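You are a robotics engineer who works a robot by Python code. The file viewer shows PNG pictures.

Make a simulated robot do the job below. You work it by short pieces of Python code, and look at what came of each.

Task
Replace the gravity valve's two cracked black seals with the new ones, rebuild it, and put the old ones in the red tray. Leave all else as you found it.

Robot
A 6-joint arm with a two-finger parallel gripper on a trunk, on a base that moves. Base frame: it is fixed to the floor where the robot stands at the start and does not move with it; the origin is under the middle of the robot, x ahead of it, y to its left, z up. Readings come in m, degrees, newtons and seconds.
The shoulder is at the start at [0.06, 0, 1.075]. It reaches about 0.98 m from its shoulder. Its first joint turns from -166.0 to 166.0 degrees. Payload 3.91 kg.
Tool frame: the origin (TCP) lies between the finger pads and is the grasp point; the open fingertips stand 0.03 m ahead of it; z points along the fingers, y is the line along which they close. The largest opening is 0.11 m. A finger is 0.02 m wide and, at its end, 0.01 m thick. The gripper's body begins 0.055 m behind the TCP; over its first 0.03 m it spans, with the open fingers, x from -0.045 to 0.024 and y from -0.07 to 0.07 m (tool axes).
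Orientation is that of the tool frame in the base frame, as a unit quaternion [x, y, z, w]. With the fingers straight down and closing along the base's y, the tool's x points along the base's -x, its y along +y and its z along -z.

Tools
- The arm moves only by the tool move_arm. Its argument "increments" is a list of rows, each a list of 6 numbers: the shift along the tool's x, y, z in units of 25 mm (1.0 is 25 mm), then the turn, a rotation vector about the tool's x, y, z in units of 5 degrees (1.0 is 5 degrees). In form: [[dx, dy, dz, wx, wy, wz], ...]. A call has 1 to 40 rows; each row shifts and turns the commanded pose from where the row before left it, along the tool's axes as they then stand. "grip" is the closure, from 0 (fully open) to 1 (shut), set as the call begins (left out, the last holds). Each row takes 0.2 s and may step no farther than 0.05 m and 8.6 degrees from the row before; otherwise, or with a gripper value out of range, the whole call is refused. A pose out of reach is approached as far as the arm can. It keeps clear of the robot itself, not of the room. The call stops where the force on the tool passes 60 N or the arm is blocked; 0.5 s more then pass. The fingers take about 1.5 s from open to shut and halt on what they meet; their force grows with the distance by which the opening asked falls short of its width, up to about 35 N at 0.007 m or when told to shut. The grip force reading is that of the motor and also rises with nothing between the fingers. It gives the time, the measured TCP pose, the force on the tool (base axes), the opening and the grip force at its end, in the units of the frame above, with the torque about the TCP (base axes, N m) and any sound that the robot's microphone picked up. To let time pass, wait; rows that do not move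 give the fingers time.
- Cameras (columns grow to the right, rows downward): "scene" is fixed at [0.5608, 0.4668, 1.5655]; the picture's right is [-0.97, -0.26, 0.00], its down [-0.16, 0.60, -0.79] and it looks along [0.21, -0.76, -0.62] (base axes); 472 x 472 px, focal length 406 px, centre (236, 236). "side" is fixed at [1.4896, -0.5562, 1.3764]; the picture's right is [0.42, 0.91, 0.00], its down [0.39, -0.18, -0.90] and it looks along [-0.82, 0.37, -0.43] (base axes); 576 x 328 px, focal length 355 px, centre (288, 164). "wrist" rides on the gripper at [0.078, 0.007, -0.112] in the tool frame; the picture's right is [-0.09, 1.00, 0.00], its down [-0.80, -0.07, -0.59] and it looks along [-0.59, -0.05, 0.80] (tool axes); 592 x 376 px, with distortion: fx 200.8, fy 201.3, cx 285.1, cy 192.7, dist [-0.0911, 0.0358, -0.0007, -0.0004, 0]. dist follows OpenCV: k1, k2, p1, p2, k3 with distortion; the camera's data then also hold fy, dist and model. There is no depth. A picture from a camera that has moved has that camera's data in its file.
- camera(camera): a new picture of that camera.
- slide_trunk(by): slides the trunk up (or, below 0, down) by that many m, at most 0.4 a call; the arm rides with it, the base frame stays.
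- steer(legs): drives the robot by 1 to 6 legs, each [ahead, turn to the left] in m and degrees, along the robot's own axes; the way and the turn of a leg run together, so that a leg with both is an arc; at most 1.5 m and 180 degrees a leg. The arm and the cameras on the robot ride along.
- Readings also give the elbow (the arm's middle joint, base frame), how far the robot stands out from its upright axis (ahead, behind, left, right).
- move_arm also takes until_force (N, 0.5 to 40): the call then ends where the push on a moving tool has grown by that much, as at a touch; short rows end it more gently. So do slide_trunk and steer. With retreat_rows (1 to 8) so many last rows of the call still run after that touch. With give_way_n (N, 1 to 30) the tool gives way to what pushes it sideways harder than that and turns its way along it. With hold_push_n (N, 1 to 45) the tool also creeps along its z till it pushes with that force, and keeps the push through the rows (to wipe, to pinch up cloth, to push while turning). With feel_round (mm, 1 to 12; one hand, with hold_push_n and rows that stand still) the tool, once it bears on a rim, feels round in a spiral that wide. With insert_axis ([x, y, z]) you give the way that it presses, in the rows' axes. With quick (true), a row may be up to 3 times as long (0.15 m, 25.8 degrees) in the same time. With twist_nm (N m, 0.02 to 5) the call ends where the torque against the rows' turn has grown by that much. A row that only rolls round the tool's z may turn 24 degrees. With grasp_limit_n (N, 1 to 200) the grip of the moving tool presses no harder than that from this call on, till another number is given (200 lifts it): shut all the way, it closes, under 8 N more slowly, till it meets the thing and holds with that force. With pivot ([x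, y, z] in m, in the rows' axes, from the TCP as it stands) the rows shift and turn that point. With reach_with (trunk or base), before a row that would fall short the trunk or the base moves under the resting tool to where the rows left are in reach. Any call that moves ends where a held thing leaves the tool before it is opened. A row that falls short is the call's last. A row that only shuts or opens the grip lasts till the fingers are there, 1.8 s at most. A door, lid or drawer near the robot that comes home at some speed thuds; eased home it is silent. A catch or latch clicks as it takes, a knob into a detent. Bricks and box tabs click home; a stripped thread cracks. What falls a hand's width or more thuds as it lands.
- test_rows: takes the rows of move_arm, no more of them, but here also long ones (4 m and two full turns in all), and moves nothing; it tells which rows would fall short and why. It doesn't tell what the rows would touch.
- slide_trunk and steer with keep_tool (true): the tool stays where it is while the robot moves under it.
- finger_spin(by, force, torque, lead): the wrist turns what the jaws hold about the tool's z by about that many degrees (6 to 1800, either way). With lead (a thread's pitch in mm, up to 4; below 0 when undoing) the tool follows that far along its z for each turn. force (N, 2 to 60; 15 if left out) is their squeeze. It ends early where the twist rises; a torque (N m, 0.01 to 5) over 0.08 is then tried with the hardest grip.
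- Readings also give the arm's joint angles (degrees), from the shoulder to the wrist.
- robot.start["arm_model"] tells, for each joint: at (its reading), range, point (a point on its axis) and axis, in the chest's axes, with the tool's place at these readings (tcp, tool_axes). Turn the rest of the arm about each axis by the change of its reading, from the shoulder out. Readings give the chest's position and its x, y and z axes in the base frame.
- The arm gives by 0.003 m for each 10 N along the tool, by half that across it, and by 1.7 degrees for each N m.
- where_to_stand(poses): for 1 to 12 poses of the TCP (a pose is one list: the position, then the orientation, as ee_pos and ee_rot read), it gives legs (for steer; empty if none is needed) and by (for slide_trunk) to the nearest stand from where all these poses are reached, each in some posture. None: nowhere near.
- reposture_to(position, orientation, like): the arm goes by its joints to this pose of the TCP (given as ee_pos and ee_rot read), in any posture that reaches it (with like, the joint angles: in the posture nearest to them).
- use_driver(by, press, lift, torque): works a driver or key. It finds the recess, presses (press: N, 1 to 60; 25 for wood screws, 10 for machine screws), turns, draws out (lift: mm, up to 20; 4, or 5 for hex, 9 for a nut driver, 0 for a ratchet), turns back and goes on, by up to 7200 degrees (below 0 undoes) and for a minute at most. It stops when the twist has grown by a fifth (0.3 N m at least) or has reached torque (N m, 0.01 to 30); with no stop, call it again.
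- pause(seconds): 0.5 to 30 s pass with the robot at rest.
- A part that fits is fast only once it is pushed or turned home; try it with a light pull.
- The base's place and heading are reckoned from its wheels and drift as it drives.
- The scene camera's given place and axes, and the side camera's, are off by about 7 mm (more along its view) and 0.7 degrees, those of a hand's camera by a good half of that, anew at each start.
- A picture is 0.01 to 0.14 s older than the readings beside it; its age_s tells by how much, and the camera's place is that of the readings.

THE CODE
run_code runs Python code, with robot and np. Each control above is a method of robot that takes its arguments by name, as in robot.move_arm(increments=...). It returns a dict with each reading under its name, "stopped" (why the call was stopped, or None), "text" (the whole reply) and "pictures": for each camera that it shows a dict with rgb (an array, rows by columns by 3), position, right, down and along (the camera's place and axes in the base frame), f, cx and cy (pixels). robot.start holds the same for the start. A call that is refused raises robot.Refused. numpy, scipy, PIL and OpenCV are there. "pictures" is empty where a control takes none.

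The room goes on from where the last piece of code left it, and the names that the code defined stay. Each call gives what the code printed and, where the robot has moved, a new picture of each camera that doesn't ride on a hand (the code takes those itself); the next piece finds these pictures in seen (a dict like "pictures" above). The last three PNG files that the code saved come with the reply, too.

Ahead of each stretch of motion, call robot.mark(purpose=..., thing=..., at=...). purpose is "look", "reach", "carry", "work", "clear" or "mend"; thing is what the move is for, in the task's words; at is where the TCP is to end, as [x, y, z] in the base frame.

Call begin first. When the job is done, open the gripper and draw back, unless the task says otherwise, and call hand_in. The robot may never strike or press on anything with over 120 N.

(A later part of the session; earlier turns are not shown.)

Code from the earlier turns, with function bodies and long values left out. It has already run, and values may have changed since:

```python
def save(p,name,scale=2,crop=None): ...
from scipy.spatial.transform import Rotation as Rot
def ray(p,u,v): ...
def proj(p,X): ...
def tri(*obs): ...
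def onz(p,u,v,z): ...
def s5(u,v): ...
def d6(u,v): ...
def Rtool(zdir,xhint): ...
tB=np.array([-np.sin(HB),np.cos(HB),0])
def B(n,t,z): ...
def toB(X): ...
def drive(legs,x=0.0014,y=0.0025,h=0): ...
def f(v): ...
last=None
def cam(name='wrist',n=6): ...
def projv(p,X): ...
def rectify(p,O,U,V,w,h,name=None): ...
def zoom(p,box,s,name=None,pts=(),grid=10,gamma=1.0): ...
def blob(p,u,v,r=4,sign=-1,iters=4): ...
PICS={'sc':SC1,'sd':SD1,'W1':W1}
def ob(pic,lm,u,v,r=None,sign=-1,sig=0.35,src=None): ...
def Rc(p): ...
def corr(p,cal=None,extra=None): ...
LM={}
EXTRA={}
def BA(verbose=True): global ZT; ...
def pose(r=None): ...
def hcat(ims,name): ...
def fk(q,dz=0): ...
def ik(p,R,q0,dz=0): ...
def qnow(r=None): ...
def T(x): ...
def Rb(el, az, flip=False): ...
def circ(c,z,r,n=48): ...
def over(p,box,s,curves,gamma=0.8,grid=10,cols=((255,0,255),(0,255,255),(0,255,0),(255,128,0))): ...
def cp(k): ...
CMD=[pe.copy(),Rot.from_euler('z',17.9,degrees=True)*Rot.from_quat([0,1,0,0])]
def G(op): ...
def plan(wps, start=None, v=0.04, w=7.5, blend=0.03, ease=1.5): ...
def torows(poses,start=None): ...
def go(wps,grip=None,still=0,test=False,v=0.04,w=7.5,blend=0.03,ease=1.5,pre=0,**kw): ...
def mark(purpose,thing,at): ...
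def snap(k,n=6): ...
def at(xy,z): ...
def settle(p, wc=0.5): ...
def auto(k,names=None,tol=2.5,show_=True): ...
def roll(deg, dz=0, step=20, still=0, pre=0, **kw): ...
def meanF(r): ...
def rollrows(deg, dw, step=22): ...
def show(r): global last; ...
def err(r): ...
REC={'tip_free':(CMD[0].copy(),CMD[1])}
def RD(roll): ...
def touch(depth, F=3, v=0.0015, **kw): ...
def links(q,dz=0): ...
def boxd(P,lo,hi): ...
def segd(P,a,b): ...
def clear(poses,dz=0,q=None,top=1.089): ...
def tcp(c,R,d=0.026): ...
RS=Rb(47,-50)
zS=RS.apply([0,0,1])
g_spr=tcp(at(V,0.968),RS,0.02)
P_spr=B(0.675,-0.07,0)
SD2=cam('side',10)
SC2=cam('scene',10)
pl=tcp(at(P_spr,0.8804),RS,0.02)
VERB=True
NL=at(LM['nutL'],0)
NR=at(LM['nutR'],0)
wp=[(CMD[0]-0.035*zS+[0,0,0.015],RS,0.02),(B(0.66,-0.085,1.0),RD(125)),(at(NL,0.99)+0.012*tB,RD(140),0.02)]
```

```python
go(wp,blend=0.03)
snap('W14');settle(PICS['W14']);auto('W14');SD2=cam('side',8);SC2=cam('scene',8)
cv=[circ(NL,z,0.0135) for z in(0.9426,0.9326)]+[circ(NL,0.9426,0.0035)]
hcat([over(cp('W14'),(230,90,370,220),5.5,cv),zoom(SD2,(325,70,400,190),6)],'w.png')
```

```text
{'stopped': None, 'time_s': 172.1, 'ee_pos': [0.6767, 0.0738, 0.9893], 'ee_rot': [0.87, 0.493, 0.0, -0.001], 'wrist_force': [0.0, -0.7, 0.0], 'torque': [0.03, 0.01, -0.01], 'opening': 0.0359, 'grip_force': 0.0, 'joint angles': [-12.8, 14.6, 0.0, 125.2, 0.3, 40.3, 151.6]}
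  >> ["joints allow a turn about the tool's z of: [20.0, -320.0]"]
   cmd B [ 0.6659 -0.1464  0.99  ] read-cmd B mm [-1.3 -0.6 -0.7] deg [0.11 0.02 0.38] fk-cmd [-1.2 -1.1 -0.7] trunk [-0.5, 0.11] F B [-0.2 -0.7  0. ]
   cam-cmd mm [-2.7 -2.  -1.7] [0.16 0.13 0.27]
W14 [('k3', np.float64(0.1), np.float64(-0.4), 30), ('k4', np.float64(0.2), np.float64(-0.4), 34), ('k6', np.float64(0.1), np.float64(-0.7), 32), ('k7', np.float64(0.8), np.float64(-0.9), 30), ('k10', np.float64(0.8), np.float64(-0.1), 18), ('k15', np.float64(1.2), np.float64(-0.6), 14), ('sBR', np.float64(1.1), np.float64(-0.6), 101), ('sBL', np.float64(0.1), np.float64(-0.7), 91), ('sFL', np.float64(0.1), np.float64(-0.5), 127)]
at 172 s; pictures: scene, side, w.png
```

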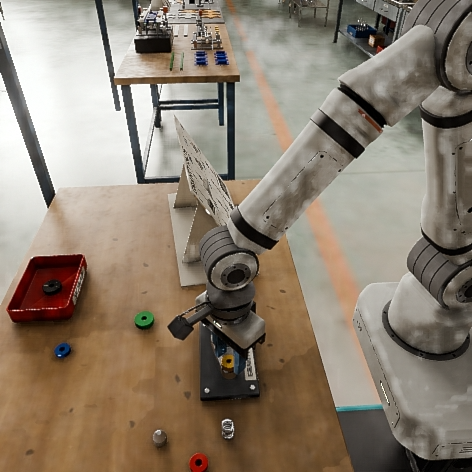

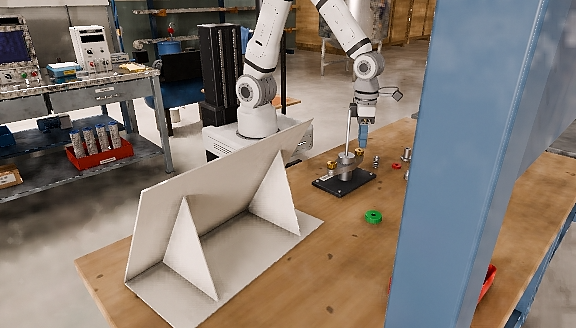

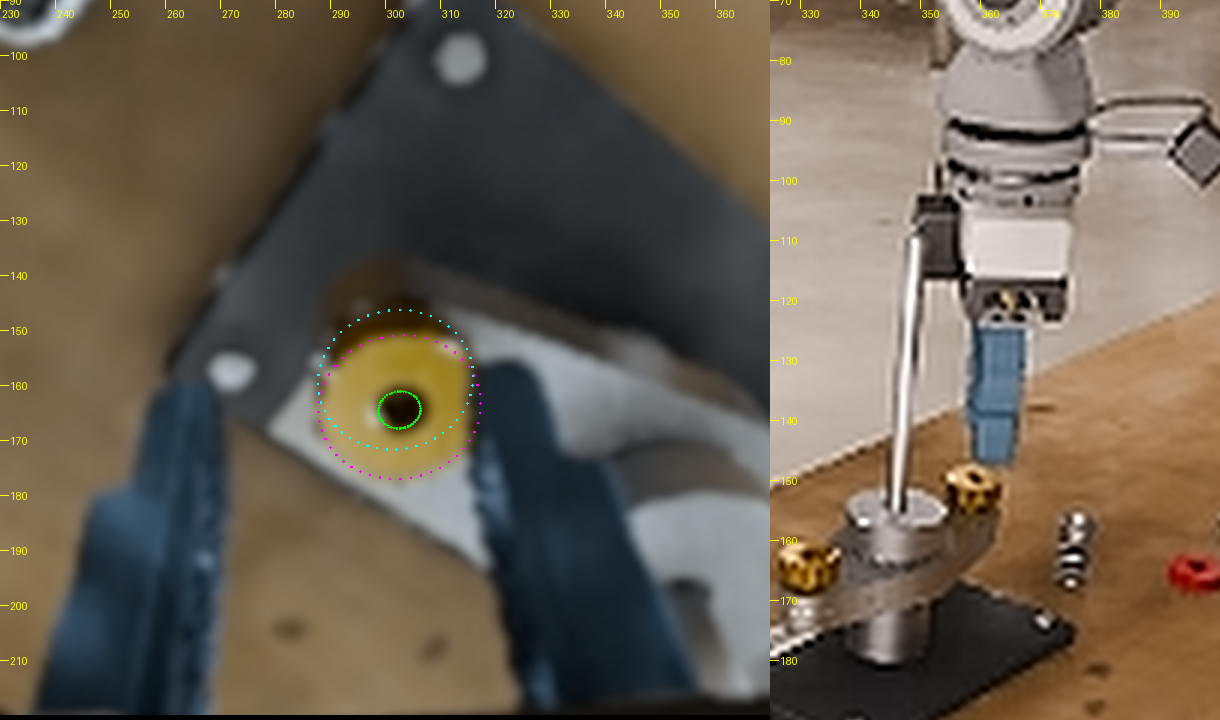

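```python
NLc=NL+B(0.0010,0.0007,0)
go([(at(NLc,0.980),RD(140),0.012),(at(NLc,0.9637),RD(140),0.008)],blend=0.006)
r=go([],grip=1.0,still=3,grasp_limit_n=200)
snap('nutL_on');REC['nutL_on']=(CMD[0].copy(),CMD[1])
mark('work','left thumb nut (unscrew)',at(NLc,0.965))
def turn(deg,dw=(0,0,0),still=0,step=23,**kw):
    rows,R=rollrows(deg,dw,step)
    if kw.get('_plain',True) and np.linalg.norm(np.array(dw)[:2])>1e-9: pass
    r=show(robot.move_arm(increments=rows+[[0.]*6]*still,**kw));fr=1
    if r['stopped']:
        got=np.degrees((CMD[1].inv()*pose(r)[1]).as_rotvec()[2])
        if got*deg<0 and abs(got)>20: got+=360*np.sign(deg)
        print('   !! turned only',round(got,1));fr=got/deg;R=CMD[1]*Rot.from_euler('z',got,degrees=True)
    CMD[0]=CMD[0]+np.array(dw)*fr;CMD[1]=R;err(r);r['frac']=fr;return r
def offset(F,R0,R1,k=5000.):
    x0=R0.apply([1,0,0]);y0=R0.apply([0,1,0]);x1=R1.apply([1,0,0])
    a=np.linalg.solve(np.c_[(x0-x1)[:2],y0[:2]],np.array(F[:2])/k);return a[0]*x0+a[1]*y0
R0_=CMD[1];r=turn(-100,(0,0,0.0012),still=3,twist_nm=1.2)
F=meanF(r);print(toB(F),'offset mm',toB(offset(F,R0_,CMD[1]))*1000)
snap('W15');hcat([zoom(PICS[k],(240,110,345,215),6,gamma=0.8) for k in('nutL_on','W15')],'w.png')
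```

```text
{'stopped': None, 'time_s': 173.5, 'ee_pos': [0.6819, 0.0633, 0.9631], 'ee_rot': [0.87, 0.493, 0.0, 0.0], 'wrist_force': [1.3, 0.8, 0.1], 'torque': [0.01, 0.02, -0.01], 'opening': 0.0359, 'grip_force': 0.0, 'joint angles': [-11.3, 17.5, 0.0, 126.5, 0.2, 36.1, 150.1]}
  >> ["joints allow a turn about the tool's z of: [20.0, -320.0]"]
   cmd B [ 0.6669 -0.1577  0.9637] read-cmd B mm [-0.7 -0.9 -0.6] deg [-0.    0.    0.38] fk-cmd [-0.8 -0.6 -0.8] trunk [-0.5, 0.11] F B [1.5 0.3 0.1]
{'stopped': None, 'time_s': 174.6, 'ee_pos': [0.6819, 0.0633, 0.9628], 'ee_rot': [0.87, 0.493, 0.0, 0.0], 'wrist_force': [-0.5, 0.8, 0.3], 'torque': [0.07, -0.01, 0.04], 'opening': 0.0265, 'grip_force': 35.2, 'joint angles': [-11.3, 17.5, 0.0, 126.5, 0.2, 36.1, 150.0]}
  >> ['mean force: [0.01, -0.29, 0.15]', "joints allow a turn about the tool's z of: [20.0, -320.0]"]
   cmd B [ 0.6669 -0.1577  0.9637] read-cmd B mm [-0.7 -0.9 -0.9] deg [-0.    0.    0.38] fk-cmd [-0.8 -0.6 -0.8] trunk [-0.5, 0.11] F B [-0.2  0.9  0.3]
{'stopped': None, 'time_s': 176.5, 'ee_pos': [0.6814, 0.0632, 0.9632], 'ee_rot': [0.18, 0.984, -0.001, 0.001], 'wrist_force': [-2.7, -1.3, -0.7], 'torque': [0.04, -0.05, 0.01], 'opening': 0.0263, 'grip_force': 34.8, 'joint angles': [-11.4, 17.4, 0.0, 126.5, -0.1, 36.1, 50.3]}
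  >> ['mean force: [-3.11, -1.28, -0.18]', "joints allow a turn about the tool's z of: [120.0, -220.0]"]
   cmd B [ 0.6669 -0.1577  0.9649] read-cmd B mm [-1.2 -0.9 -1.7] deg [-0.16 -0.04  0.57] fk-cmd [-0.6 -0.4 -1.3] trunk [-0.5, 0.11] F B [-3.  -0.4 -0.7]
[-3.3562 -0.2153 -0.18  ] offset mm [-0.3176 -0.3398 -0.    ]
at 177 s; pictures: scene, side, w.png
```

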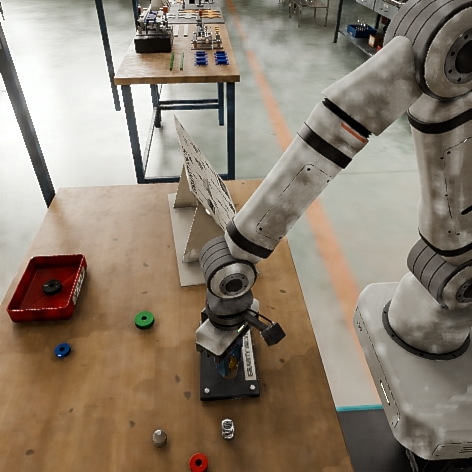

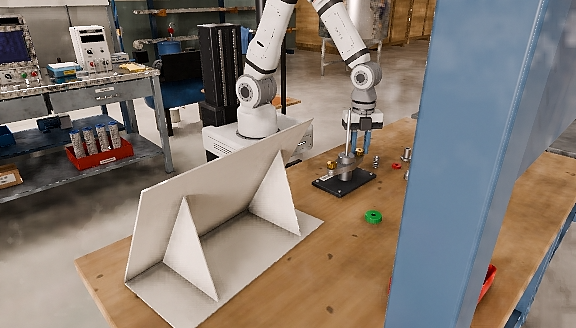

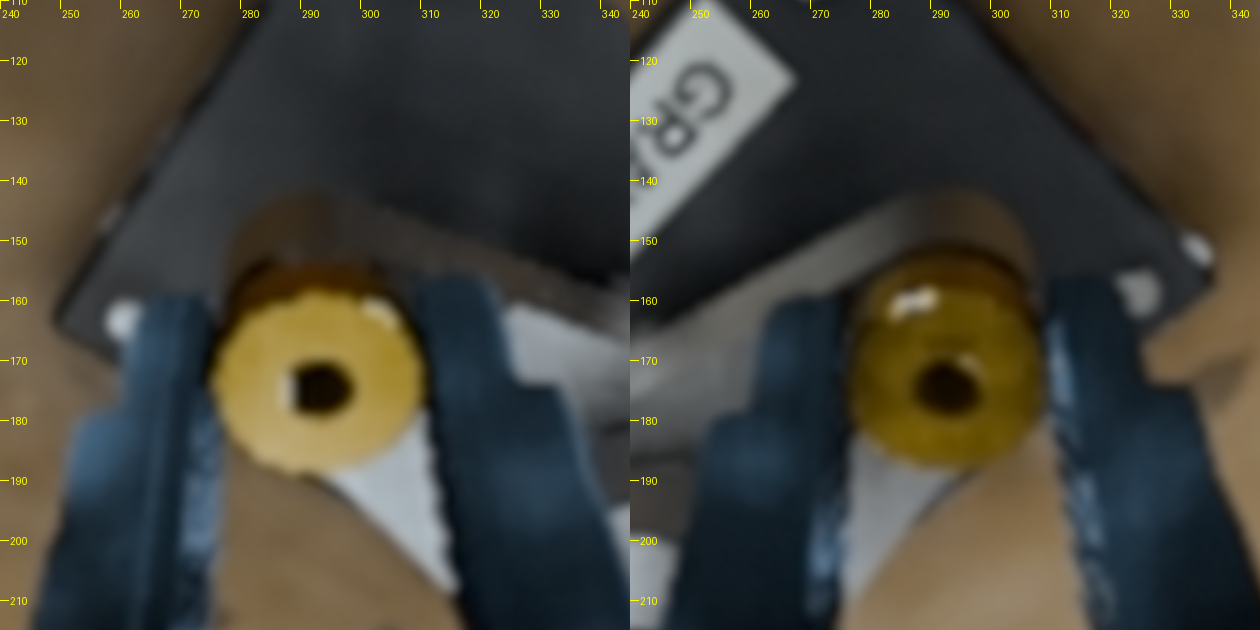

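```python
def unscrew(n,corr0=np.zeros(3),down=0.0017,up=0.0020,first_down=None,tot=0):
    global VERB
    VERB=False;c=corr0
    for i in range(n):
        go([],grip=G(0.035),still=1)
        d=first_down if (i==0 and first_down is not None) else down
        turn(100,c+[0,0,-d])
        go([],grip=1.0,still=1);R0_=CMD[1]
        r=turn(-100,(0,0,up),still=2);F=meanF(r);tot+=100
        c=offset(F,R0_,CMD[1])*0.6
        if np.linalg.norm(c)<0.00012: c=c*0
        print(tot,'t',r['time_s'],'F',np.round(toB(F),1),'z',r['ee_pos'][2],round(fk(qnow(r))[0][2],4),'cmd',toB(CMD[0]),'op',r['opening'])
        if r['stopped'] or F[2]>-1.3: break
    VERB=True;return tot,c
totL,cL=unscrew(8,B(-0.0003,-0.0003,0),first_down=0.0008,tot=100)
snap('W15');hcat([zoom(PICS['W15'],(240,110,345,215),6,gamma=0.8),zoom(cam('side',8),(340,125,380,175),12)],'w.png')
```

```text
200 t 181.1 F [-0.4 -0.3 -2.5] z 0.9637 0.9641 cmd [ 0.6666 -0.158   0.9661] op 0.0267
300 t 186.0 F [-3.1  0.7 -2.6] z 0.9635 0.9633 cmd [ 0.6666 -0.158   0.9664] op 0.0264
400 t 190.6 F [-2.6 -0.6 -3. ] z 0.9644 0.9646 cmd [ 0.6664 -0.1581  0.9667] op 0.0265
500 t 195.5 F [-2.  -0.3 -2. ] z 0.9645 0.9651 cmd [ 0.6662 -0.1583  0.967 ] op 0.0269
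600 t 200.1 F [-0.5 -0.2 -3.3] z 0.9645 0.9648 cmd [ 0.6661 -0.1585  0.9673] op 0.0265
700 t 205.0 F [-0.9 -0.6 -4.3] z 0.9661 0.9658 cmd [ 0.6661 -0.1585  0.9676] op 0.0268
800 t 210.0 F [-0.8 -1.2 -4.6] z 0.9663 0.9662 cmd [ 0.6661 -0.1586  0.9679] op 0.0268
900 t 215.4 F [-2.1  0.5 -2.6] z 0.9666 0.9662 cmd [ 0.6661 -0.1589  0.9682] op 0.0263
at 215 s; pictures: scene, side, w.png
```

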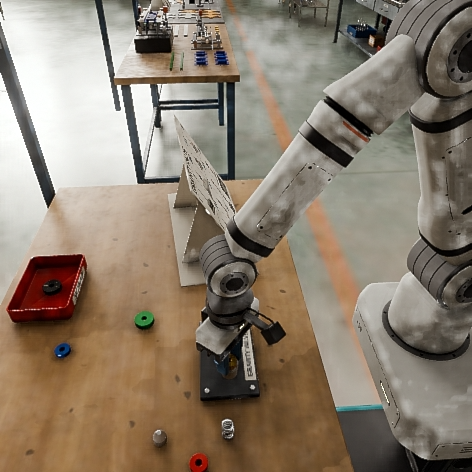

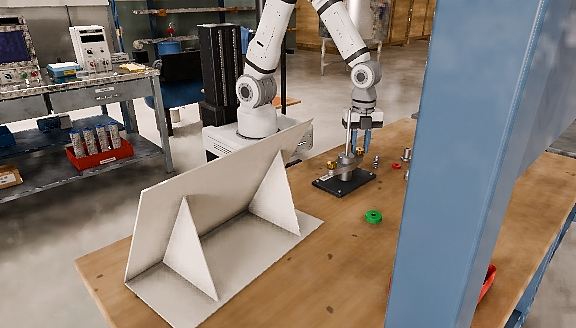

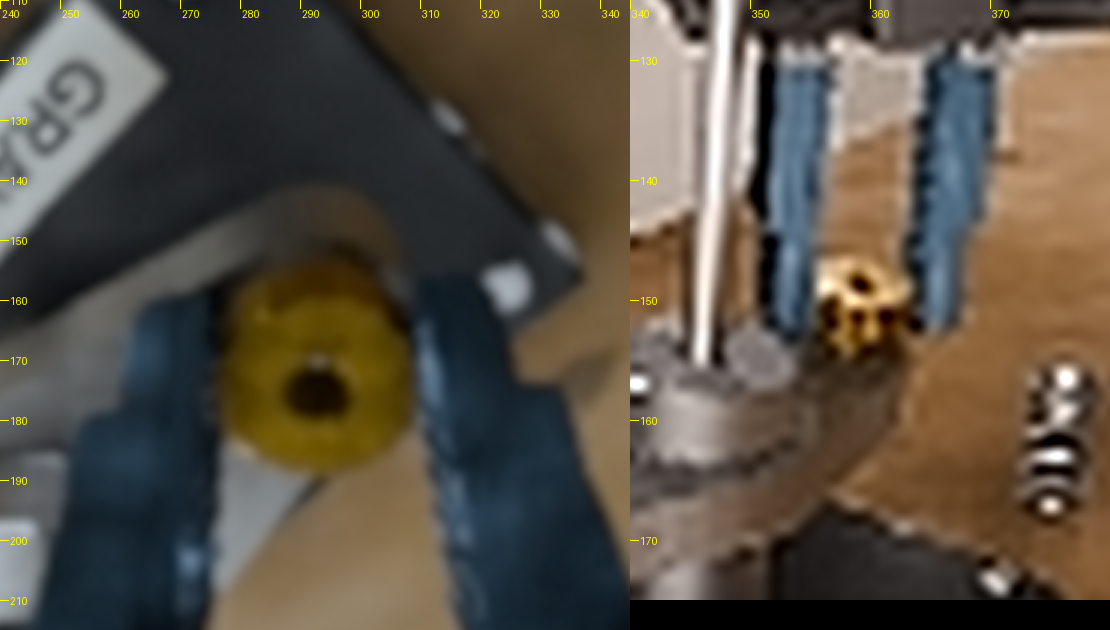

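```python
def unscrew(n,corr0=np.zeros(3),down=0.00168,up=0.0020,first_down=None,tot=0):
    global VERB
    VERB=False;c=corr0
    for i in range(n):
        go([],grip=G(0.035),still=1)
        d=first_down if (i==0 and first_down is not None) else down
        turn(100,c+[0,0,-d]);c=c*0
        go([],grip=1.0,still=1)
        r=turn(-100,(0,0,up),still=2);F=meanF(r);tot+=100
        print(tot,'t',r['time_s'],'F',np.round(toB(F),1),'z',r['ee_pos'][2],round(fk(qnow(r))[0][2],4),'cmd',toB(CMD[0]),'op',r['opening'])
        if r['stopped'] or F[2]>-1.3: break
    VERB=True;return tot
totL=unscrew(10,B(0,0.0003,0),tot=totL)
snap('W15');hcat([zoom(PICS['W15'],(240,110,345,215),6,gamma=0.8),zoom(cam('side',8),(340,125,380,175),12)],'w.png')
```

```text
1000 t 220.4 F [-0.4 -3.7 -2.9] z 0.9663 0.9669 cmd [ 0.6661 -0.1586  0.9685] op 0.0265
1100 t 225.4 F [-1.2 -1.  -3. ] z 0.9662 0.9669 cmd [ 0.6661 -0.1586  0.9688] op 0.0268
1200 t 230.6 F [-1.1 -0.3 -4.4] z 0.9681 0.9684 cmd [ 0.6661 -0.1586  0.9692] op 0.0264
1300 t 235.8 F [-1.2 -0.5 -3.7] z 0.9682 0.9681 cmd [ 0.6661 -0.1586  0.9695] op 0.027
1400 t 240.4 F [-1.5 -0.5 -3.4] z 0.9681 0.9681 cmd [ 0.6661 -0.1586  0.9698] op 0.0272
1500 t 245.1 F [-0.6 -0.5 -0.3] z 0.9708 0.9706 cmd [ 0.6661 -0.1586  0.9701] op 0.0265
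at 245 s; pictures: scene, side, w.png
```

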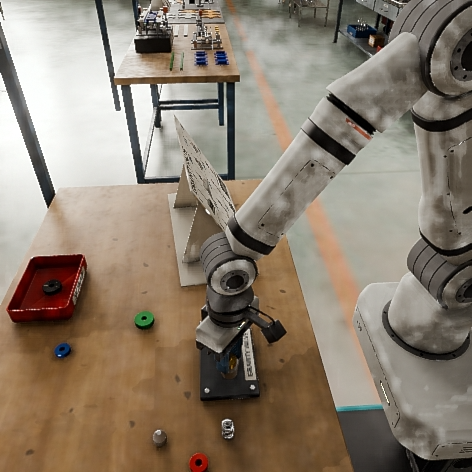

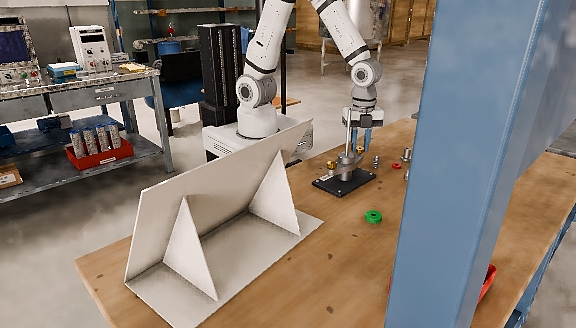

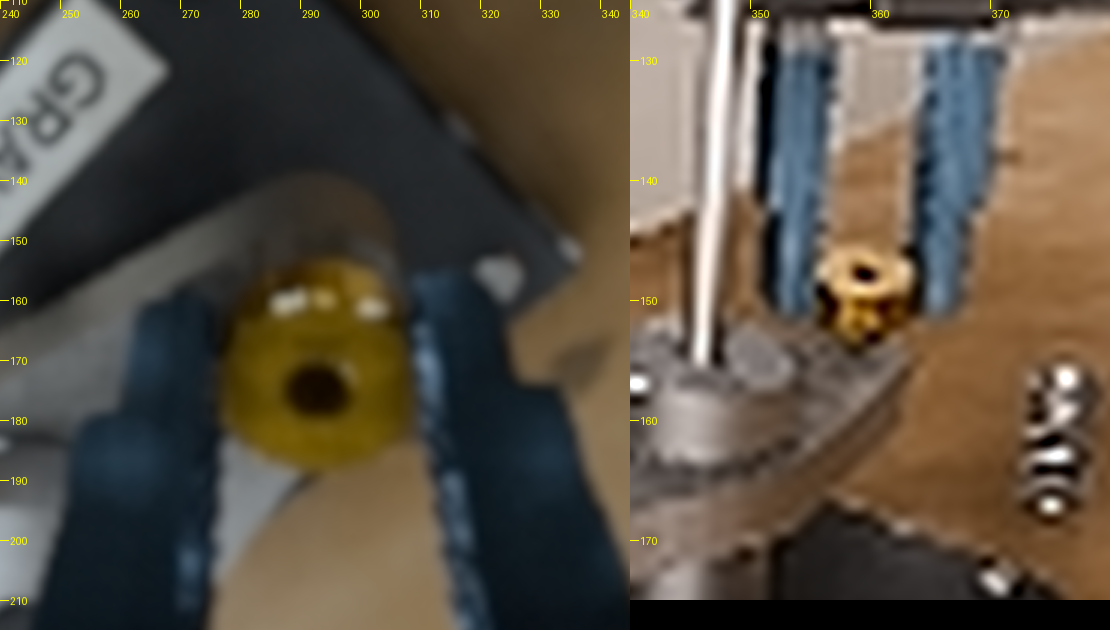

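```python
REC['nutL_free']=(CMD[0].copy(),CMD[1]);PICS['nutL_free']=PICS['W15']
NLc=at(CMD[0],0);P_nL=B(0.757,-0.14,0)
mark('carry','left thumb nut (to the bench)',at(P_nL,0.893))
r=go([(at(NLc,0.988),RD(40))],v=0.006,until_force=5)
snap('nutL_up');SD2=cam('side',8)
if not r['stopped']:
    wp=[(at(NLc,0.995)+B(0.012,0.022,0),RD(60)),(at(P_nL,0.985),RD(60)),(at(P_nL,0.899),RD(60),0.018)]
    clear(plan(wp,blend=0.03))
hcat([zoom(PICS['nutL_up'],(240,110,345,215),6,gamma=0.8),zoom(SD2,(340,125,380,175),12)],'w.png')
```

```text
{'stopped': None, 'time_s': 246.6, 'ee_pos': [0.6801, 0.0642, 0.9896], 'ee_rot': [0.182, 0.983, -0.002, 0.0], 'wrist_force': [-0.9, -0.6, 0.5], 'torque': [0.03, 0.05, 0.0], 'opening': 0.0265, 'grip_force': 35.1, 'joint angles': [-11.5, 14.4, 0.0, 125.5, -0.2, 40.0, 50.7]}
  >> ["joints allow a turn about the tool's z of: [120.0, -220.0]"]
   cmd B [ 0.6661 -0.1586  0.988 ] read-cmd B mm [-1.3  1.3  1.6] deg [-0.2   0.11  0.32] fk-cmd [-0.4  0.7  1.3] trunk [-0.5, 0.11] F B [-1.  -0.3  0.5]
  n 10 stem mm {'upper': 234, 'fore': 52, 'wrist': 33, 'body': 15, 'box': 24, 'cam': 72} sign 222 body ikerr 0 qmin [-13.  15. 110.  -0.  35.  54.] qmax [-11.  34. 125.  -0.  44.  72.] dq [1. 5. 6. 0. 2. 8.]
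at 247 s; pictures: scene, side, w.png
```

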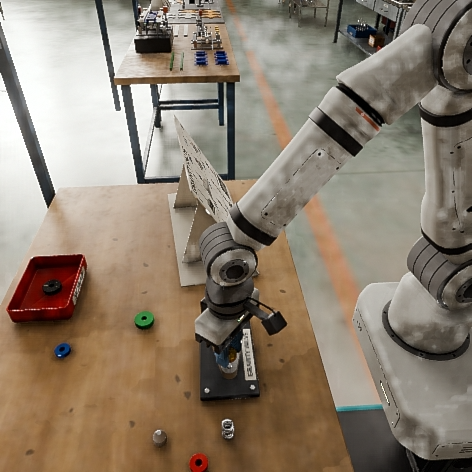

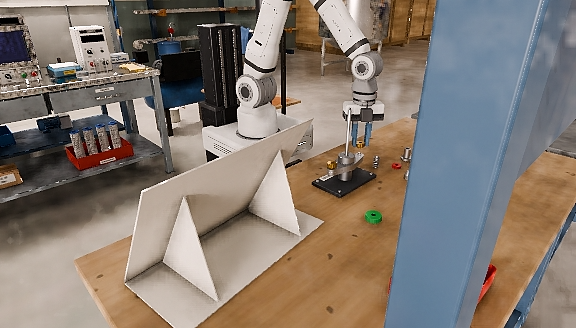

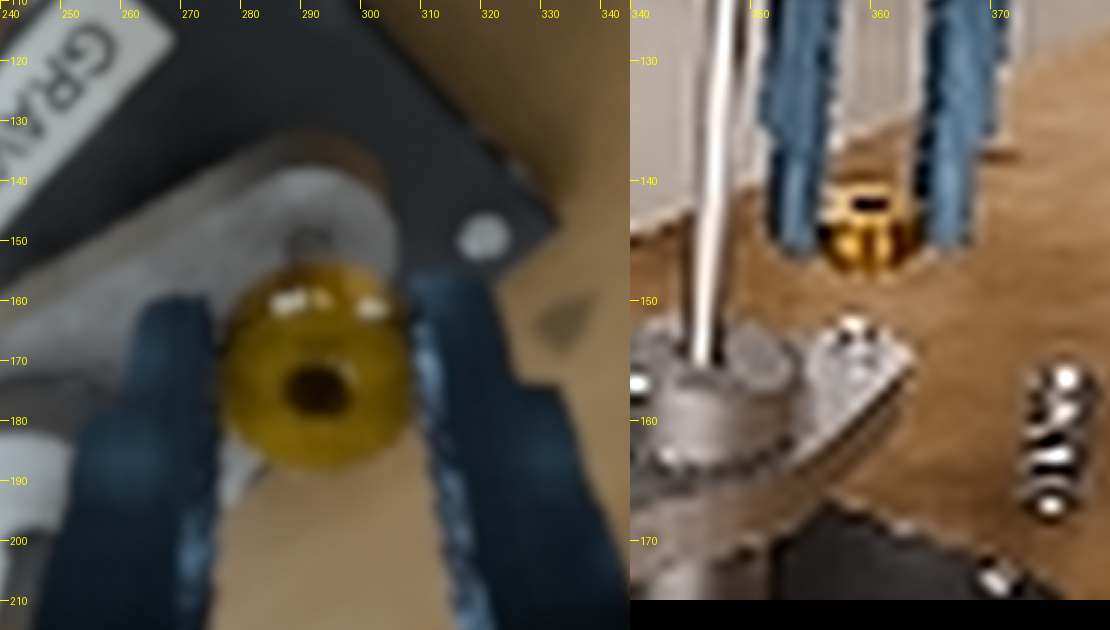

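```python
go(wp,blend=0.03)
r=touch(0.013,F=2.5)
REC['nutL_bench']=(CMD[0].copy(),CMD[1]);snap('nutL_bench')
mark('clear','left thumb nut',at(P_nL,0.94))
VERB=False;go([],grip=G(0.037),still=1);VERB=True
NRc=NR+B(0.0003,0,0)
mark('reach','right thumb nut',at(NRc,0.9637))
wp=[(at(P_nL,0.94),RD(60),0.025),(B(0.76,-0.17,1.05),RD(30)),(B(0.74,-0.29,1.065),RD(-25)),(at(NRc,1.04)-0.012*tB,RD(-42)),(at(NRc,0.99)-0.008*tB,RD(-42),0.02)]
clear(plan(wp,blend=0.035));go(wp,blend=0.035,test=True)
```

```text
{'stopped': None, 'time_s': 249.1, 'ee_pos': [0.7601, 0.1116, 0.9009], 'ee_rot': [0.348, 0.937, 0.001, -0.001], 'wrist_force': [0.0, -0.2, -0.6], 'torque': [0.03, 0.0, -0.01], 'opening': 0.0265, 'grip_force': 34.8, 'joint angles': [-11.5, 33.7, 0.0, 111.4, 0.4, 34.8, 70.0]}
  >> ["joints allow a turn about the tool's z of: [100.0, -240.0]"]
   cmd B [ 0.757 -0.14   0.899] read-cmd B mm [-1.2  2.   1.9] deg [0.16 0.02 0.55] fk-cmd [-0.4  0.8  1. ] trunk [-0.5, 0.11] F B [-0.1 -0.2 -0.6]
{'stopped': "stopped in row 2: the force on the tool changed by as much as was asked; the commanded pose now lies on the row's line, as far along as the tool got", 'time_s': 250.1, 'ee_pos': [0.7602, 0.1111, 0.8981], 'ee_rot': [0.348, 0.937, 0.001, -0.001], 'wrist_force': [-0.3, -0.2, 0.2], 'torque': [-0.01, -0.03, 0.0], 'opening': 0.0265, 'grip_force': 35.4, 'joint angles': [-11.6, 33.8, 0.0, 111.4, 0.4, 34.7, 70.1]}
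  >> ["joints allow a turn about the tool's z of: [100.0, -240.0]", "stopped in row 2: the force on the tool changed by as much as was asked; the commanded pose now lies on the row's line, as far along as the tool got"]
   cmd B [ 0.757 -0.14   0.886] read-cmd B mm [-1.3  1.5 12.1] deg [0.16 0.02 0.55] fk-cmd [-0.5  1.6 13. ] trunk [-0.5, 0.11] F B [-0.3 -0.1  0.2]
   !! STOPPED: CMD reset to reading
   touch at z 0.8986
  n 19 stem mm {'upper': 239, 'fore': 55, 'wrist': 37, 'body': 13, 'box': 28, 'cam': 60} sign 66 body ikerr 0 qmin [-11.  10. 106.  -0.  36. -51.] qmax [  9.  33. 126.  -0.  55.  71.] dq [ 2.  4.  6.  0.  4. 10.]
19 every row is in reach
at 251 s; pictures: scene, side
```

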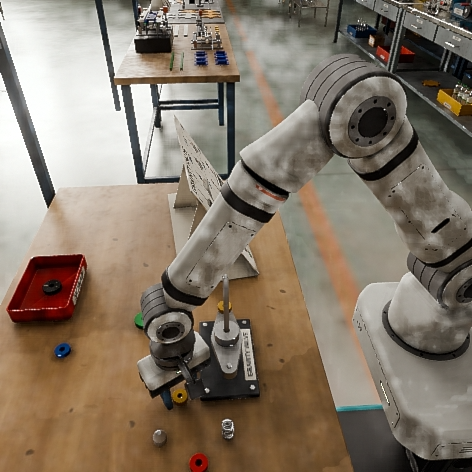

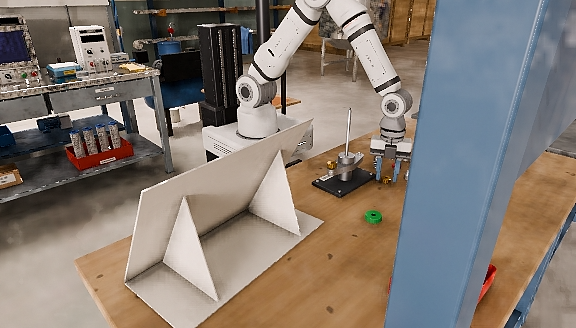

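```python
snap('nutL_rel');settle(PICS['nutL_rel']);settle(PICS['nutL_bench'])
hcat([zoom(PICS['nutL_bench'],(255,130,330,205),7,gamma=0.8),zoom(PICS['nutL_rel'],(255,130,330,205),7,gamma=0.8),zoom(cam('side',8),(372,165,402,195),15)],'w.png')
for k in('nutL_on','nutL_free','nutL_bench','nutL_rel'): print(k,blob(PICS[k],293,174,7,-1))
```

```text
cam-cmd mm [-2.8  1.5 -0.6] [-0.39  0.13  0.48]
   cam-cmd mm [-0.9  2.   0.4] [0.18 0.02 0.53]
nutL_on (293.60297224080637, 174.66186867302062, 114.33333333333333)
nutL_free (292.80574879295494, 175.0667444338971, 42.138888888888886)
nutL_bench (292.88311440562484, 173.11446012972146, 48.88888888888889)
nutL_rel (292.7501317785011, 173.172694569801, 57.83333333333333)
at 251 s; pictures: w.png
```

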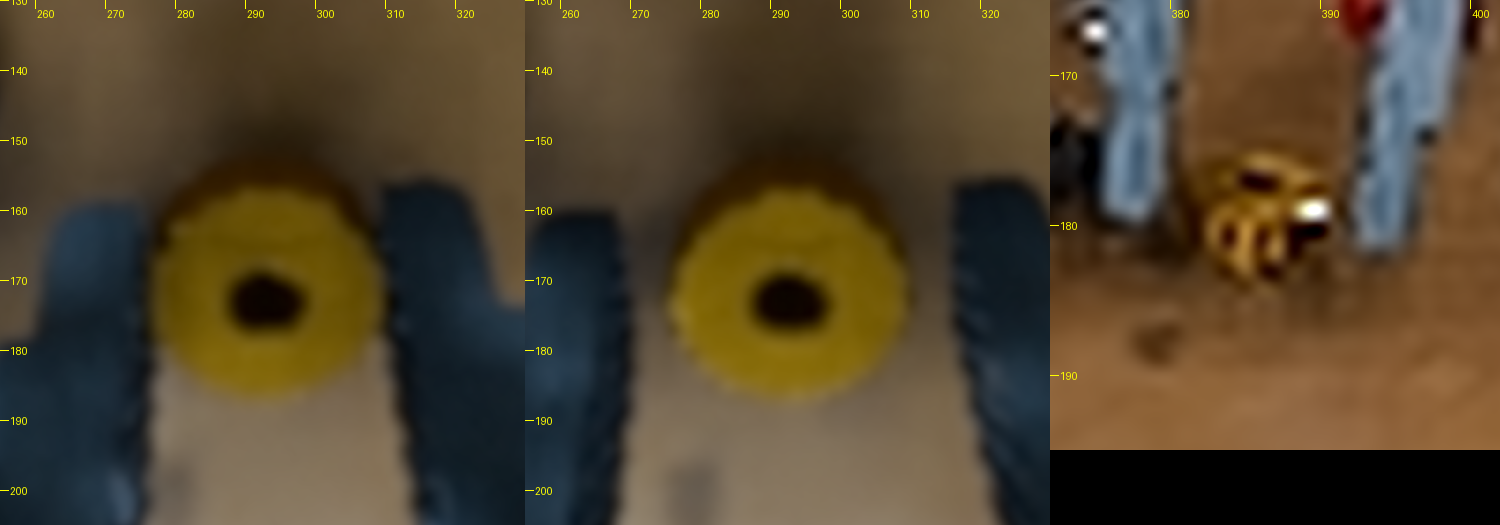

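```python
go(wp,blend=0.035)
snap('W16');settle(PICS['W16']);auto('W16');SD2=cam('side',8);SC2=cam('scene',8)
ob('W16','nutR',*proj(corr(PICS['W16']),LM['nutR']),5.5,-1,0.6)
BA(False)
cv=[circ(LM['nutR'],z,0.0135) for z in(0.9426,0.9326)]+[circ(LM['nutR'],0.9426,0.0035)]
hcat([over(cp('W16'),(230,90,370,220),5.5,cv),zoom(SC2,(190,200,280,380),4)],'w.png');print(np.round(toB(EXTRA['W16'][:3])*1000,1),np.round(toB(PICS['W16']['tool'][0]-CMD[0])*1000,1))
```

```text
{'stopped': None, 'time_s': 255.1, 'ee_pos': [0.7265, -0.0654, 0.9898], 'ee_rot': [-0.509, 0.861, 0.002, 0.001], 'wrist_force': [0.2, -0.5, 0.2], 'torque': [-0.05, -0.02, 0.01], 'opening': 0.0374, 'grip_force': 0.0, 'joint angles': [8.3, 14.3, 0.0, 125.6, 0.2, 40.1, -51.5]}
  >> ["joints allow a turn about the tool's z of: [220.0, -120.0]"]
   cmd B [ 0.6665 -0.2963  0.99  ] read-cmd B mm [ 0.7  1.5 -0.2] deg [ 0.25 -0.07  0.48] fk-cmd [ 0.3  0.8 -0.4] trunk [-0.5, 0.11] F B [ 0.  -0.5  0.2]
   cam-cmd mm [ 0.9  1.2 -1.5] [ 0.07 -0.08  0.38]
W16 [('k3', np.float64(-0.1), np.float64(-0.1), 31), ('k4', np.float64(-0.0), np.float64(-0.2), 34), ('k9', np.float64(-0.4), np.float64(-0.2), 37), ('k10', np.float64(-0.6), np.float64(-0.2), 32), ('sBR', np.float64(-0.9), np.float64(-0.3), 90), ('sFR', np.float64(-0.3), np.float64(0.1), 99), ('sFL', np.float64(0.2), np.float64(-1.2), 122)]
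cost 39.7 n 461 ZT 0.8594 0.0007
{'w': [-5.9, -0.9, -5.5, -1.2, -4.0, -3.3], 'sc': [1.1, 4.2, 11.8, -4.5, 7.5, 5.5], 'sd': [1.6, 2.5, 2.3, -1.2, 1.6, 4.2], 'odo': [-0.1, 10.9, -5.7]} sd w [0.4 0.4 0.6 1.4 1.8 2.1]
blue [1.0306 0.0695 0.867 ] B [ 0.9985 -0.2646  0.867 ] sd [2.  1.2 1.9]
green [ 0.9012 -0.0427  0.8715] B [ 0.8399 -0.3294  0.8715] sd [1.  0.9 1.1]
nutL [0.6818 0.0634 0.9425] B [ 0.6662 -0.1585  0.9425] sd [0.5 0.4 0.7]
nutR [ 0.7236 -0.0596  0.9425] B [ 0.6663 -0.2885  0.9425] sd [0.4 0.4 0.7]
sBL [0.7178 0.0873 0.8734] B [ 0.7079 -0.1474  0.8734] sd [0.5 0.4 0.8]
sBR [ 0.7678 -0.0581  0.8734] B [ 0.7086 -0.3012  0.8734] sd [0.5 0.5 0.8]
sFL [0.6381 0.0602 0.8734] B [ 0.6238 -0.1475  0.8734] sd [0.4 0.4 0.8]
sFR [ 0.6881 -0.0845  0.8735] B [ 0.6247 -0.3007  0.8735] sd [0.4 0.4 0.8]
signB [ 0.8616 -0.1618  0.8622] B [ 0.7642 -0.4294  0.8622] sd [1.4 1.3 1.8]
tiptop [0.7035 0.002  1.1092] B [ 0.667  -0.2237  1.1092] sd [0.7 0.7 1.2]
[ 0.   0.1 -0.1] [ 0.4  0.7 -0.4]
at 255 s; pictures: scene, side, w.png
```

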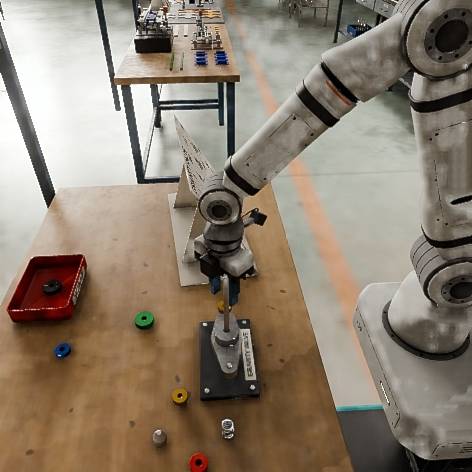

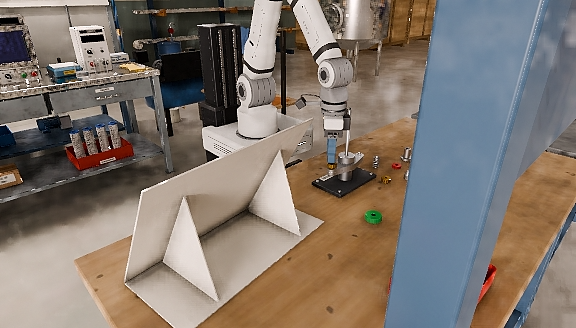

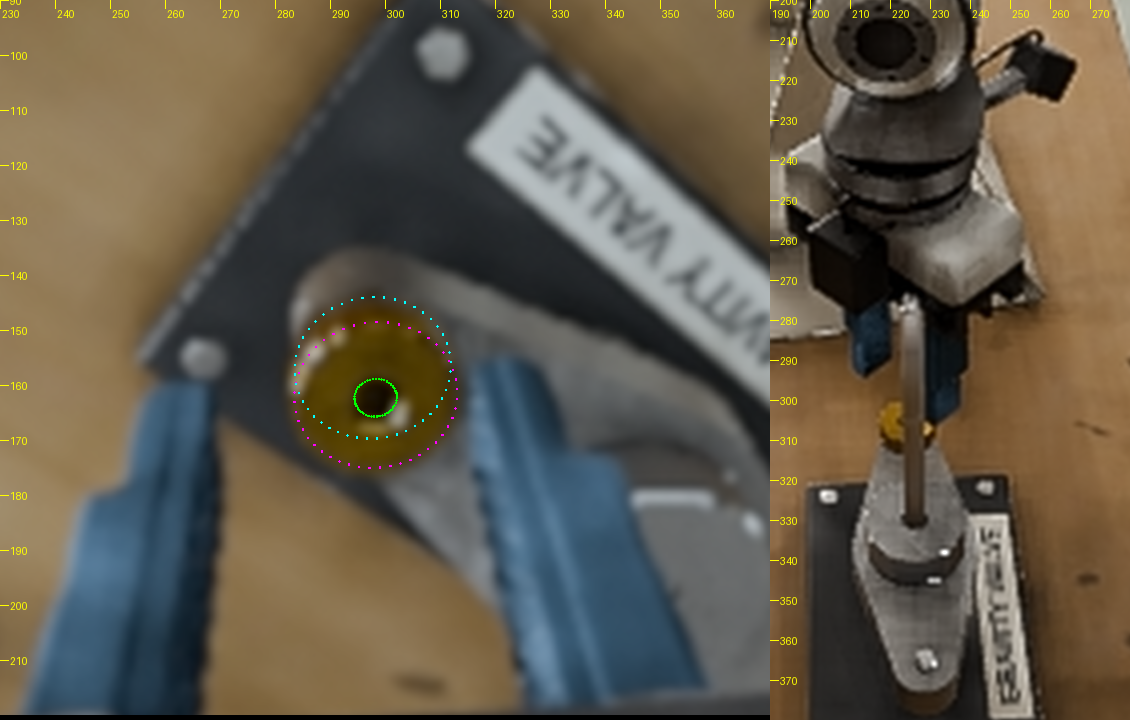

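```python
NRc=B(0.6661,-0.2890,0)
go([(at(NRc,0.980),RD(-40),0.012),(at(NRc,0.9622),RD(-40),0.008)],blend=0.006)
r=go([],grip=1.0,still=2)
snap('nutR_on');REC['nutR_on']=(CMD[0].copy(),CMD[1])
mark('work','right thumb nut (unscrew)',at(NRc,0.968))
R0_=CMD[1];r=turn(-100,(0,0,0.0016),still=3,twist_nm=1.2)
F=meanF(r);print(toB(F),'offset mm',toB(offset(F,R0_,CMD[1]))*1000)
if not r['stopped']: totR=unscrew(7,first_down=0.0016,tot=100)
snap('W17');hcat([zoom(PICS[k],(240,110,345,215),6,gamma=0.8) for k in('nutR_on','W17')],'w.png')
```

```text
{'stopped': None, 'time_s': 256.4, 'ee_pos': [0.7239, -0.0587, 0.9617], 'ee_rot': [-0.493, 0.87, 0.002, 0.0], 'wrist_force': [-0.4, 0.9, 0.5], 'torque': [-0.02, 0.0, 0.0], 'opening': 0.0374, 'grip_force': 0.0, 'joint angles': [7.3, 17.2, 0.0, 127.1, 0.2, 35.7, -48.5]}
  >> ["joints allow a turn about the tool's z of: [220.0, -120.0]"]
   cmd B [ 0.6661 -0.289   0.9622] read-cmd B mm [ 0.8  1.3 -0.5] deg [0.23 0.04 0.38] fk-cmd [0.1 0.6 0.2] trunk [-0.5, 0.11] F B [-0.1  1.   0.5]
{'stopped': None, 'time_s': 257.4, 'ee_pos': [0.7242, -0.0587, 0.9614], 'ee_rot': [-0.493, 0.87, 0.002, 0.0], 'wrist_force': [0.2, 0.5, 0.9], 'torque': [-0.02, -0.1, 0.06], 'opening': 0.0265, 'grip_force': 35.1, 'joint angles': [7.3, 17.2, 0.0, 127.1, 0.2, 35.7, -48.6]}
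  >> ['mean force: [0.56, -0.57, -0.1]', "joints allow a turn about the tool's z of: [220.0, -120.0]"]
   cmd B [ 0.6661 -0.289   0.9622] read-cmd B mm [ 1.   1.2 -0.8] deg [0.23 0.04 0.38] fk-cmd [0.1 0.6 0.2] trunk [-0.5, 0.11] F B [0.3 0.4 0.9]
{'stopped': None, 'time_s': 259.3, 'ee_pos': [0.7237, -0.0599, 0.9632], 'ee_rot': [0.983, -0.182, -0.001, -0.001], 'wrist_force': [-1.3, -1.2, -2.7], 'torque': [0.08, -0.03, 0.01], 'opening': 0.0262, 'grip_force': 35.1, 'joint angles': [7.3, 17.2, 0.0, 127.0, 0.0, 35.9, -148.3]}
  >> ['mean force: [-1.0, -0.72, -3.69]', "joints allow a turn about the tool's z of: [320.0, -20.0]"]
   cmd B [ 0.6661 -0.289   0.9638] read-cmd B mm [ 0.2  0.2 -0.6] deg [0.16 0.04 0.32] fk-cmd [ 0.1  0.1 -0.9] trunk [-0.5, 0.11] F B [-1.6 -0.7 -2.7]
[-1.1781 -0.3614 -3.69  ] offset mm [-0.0875 -0.1966 -0.    ]
200 t 263.9 F [ 0.   0.2 -3.8] z 0.9622 0.9622 cmd [ 0.6661 -0.289   0.9642] op 0.0271
300 t 268.8 F [-0.9  0.1 -6.2] z 0.9628 0.9622 cmd [ 0.6661 -0.289   0.9645] op 0.0266
400 t 274.2 F [-0.8  0.2 -3.8] z 0.9651 0.9636 cmd [ 0.6661 -0.289   0.9648] op 0.0264
500 t 279.4 F [-0.5  0.2 -3.2] z 0.9635 0.9643 cmd [ 0.6661 -0.289   0.9652] op 0.0269
600 t 284.1 F [-1.2  0.2 -3.5] z 0.9634 0.9638 cmd [ 0.6661 -0.289   0.9655] op 0.0265
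700 t 289.2 F [-1.1  0.4 -3.3] z 0.9644 0.9648 cmd [ 0.6661 -0.289   0.9658] op 0.0266
800 t 294.1 F [-0.9  0.  -2.7] z 0.966 0.9655 cmd [ 0.6661 -0.289   0.9661] op 0.0269
at 294 s; pictures: scene, side, w.png
```

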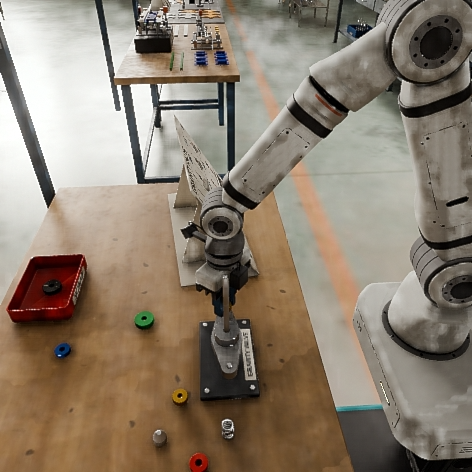

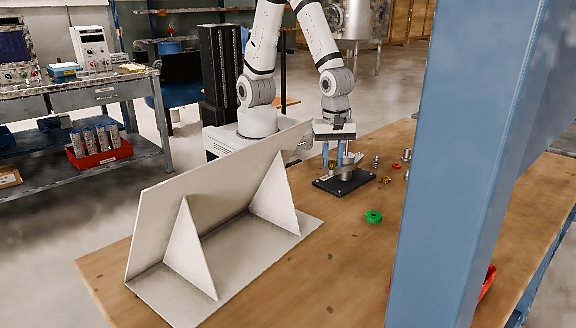

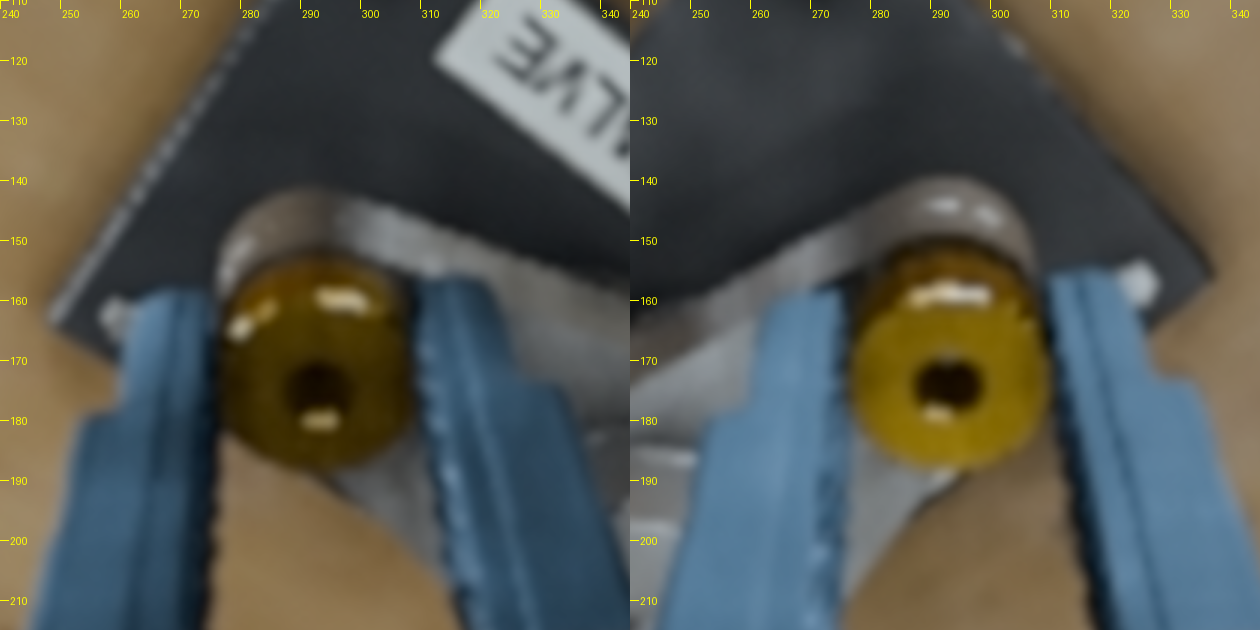

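```python
totR=unscrew(9,first_down=0.0025,tot=totR)
snap('nutR_free');REC['nutR_free']=(CMD[0].copy(),CMD[1])
if meanF(last)[2]>-1.3 and not last['stopped']:
    P_nR=B(0.762,-0.275,0)
    mark('carry','right thumb nut (to the bench)',at(P_nR,0.895))
    r=go([(at(NRc,0.988),RD(-140))],v=0.006,until_force=5,grip=1.0,grasp_limit_n=18)
    snap('nutR_up')
    wp=[(at(NRc,0.995)+B(0.015,-0.02,0),RD(-118)),(B(0.755,-0.295,0.99),RD(-90)),(at(P_nR,0.95),RD(-90)),(at(P_nR,0.902),RD(-90),0.018)]
    clear(plan(wp,blend=0.03))
    hcat([zoom(PICS[k],(240,110,345,215),6,gamma=0.8) for k in('nutR_free','nutR_up')],'w.png')
```

```text
900 t 298.8 F [-0.8 -0.  -3.5] z 0.9651 0.9648 cmd [ 0.6661 -0.289   0.9656] op 0.0262
1000 t 303.2 F [-0.8 -0.2 -2.5] z 0.9655 0.9659 cmd [ 0.6661 -0.289   0.9659] op 0.0267
1100 t 308.3 F [-1.1 -0.2 -3.3] z 0.9647 0.9655 cmd [ 0.6661 -0.289   0.9663] op 0.0272
1200 t 313.3 F [-1.4 -0.4 -4.1] z 0.9673 0.9662 cmd [ 0.6661 -0.289   0.9666] op 0.0263
1300 t 318.4 F [-0.5  0.3 -4.1] z 0.9675 0.9662 cmd [ 0.6661 -0.289   0.9669] op 0.0268
1400 t 323.4 F [-0.4  0.1 -3.1] z 0.9667 0.9666 cmd [ 0.6661 -0.289   0.9672] op 0.0269
1500 t 328.1 F [-0.   0.5 -0.3] z 0.9691 0.9684 cmd [ 0.6661 -0.289   0.9675] op 0.0261
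{'stopped': None, 'time_s': 329.6, 'ee_pos': [0.7233, -0.059, 0.9889], 'ee_rot': [0.983, -0.181, 0.0, 0.0], 'wrist_force': [0.0, -0.1, -0.8], 'torque': [-0.01, 0.04, -0.06], 'opening': 0.0265, 'grip_force': 18.6, 'joint angles': [7.2, 14.2, 0.0, 125.8, 0.0, 40.0, -148.3]}
  >> ["joints allow a turn about the tool's z of: [320.0, -20.0]"]
   cmd B [ 0.6661 -0.289   0.988 ] read-cmd B mm [0.1 1.2 0.9] deg [-0.    0.    0.43] fk-cmd [0.6 0.7 1.3] trunk [-0.5, 0.11] F B [-0.  -0.1 -0.8]
  n 12 stem mm {'upper': 237, 'fore': 39, 'wrist': 33, 'body': 17, 'box': 22, 'cam': 74} sign 20 cam ikerr 0 qmin [   4.   14.  110.   -0.   35. -145.] qmax [  9.  33. 126.  -0.  45. -95.] dq [2. 3. 3. 0. 3. 8.]
at 330 s; pictures: scene, side, w.png
```

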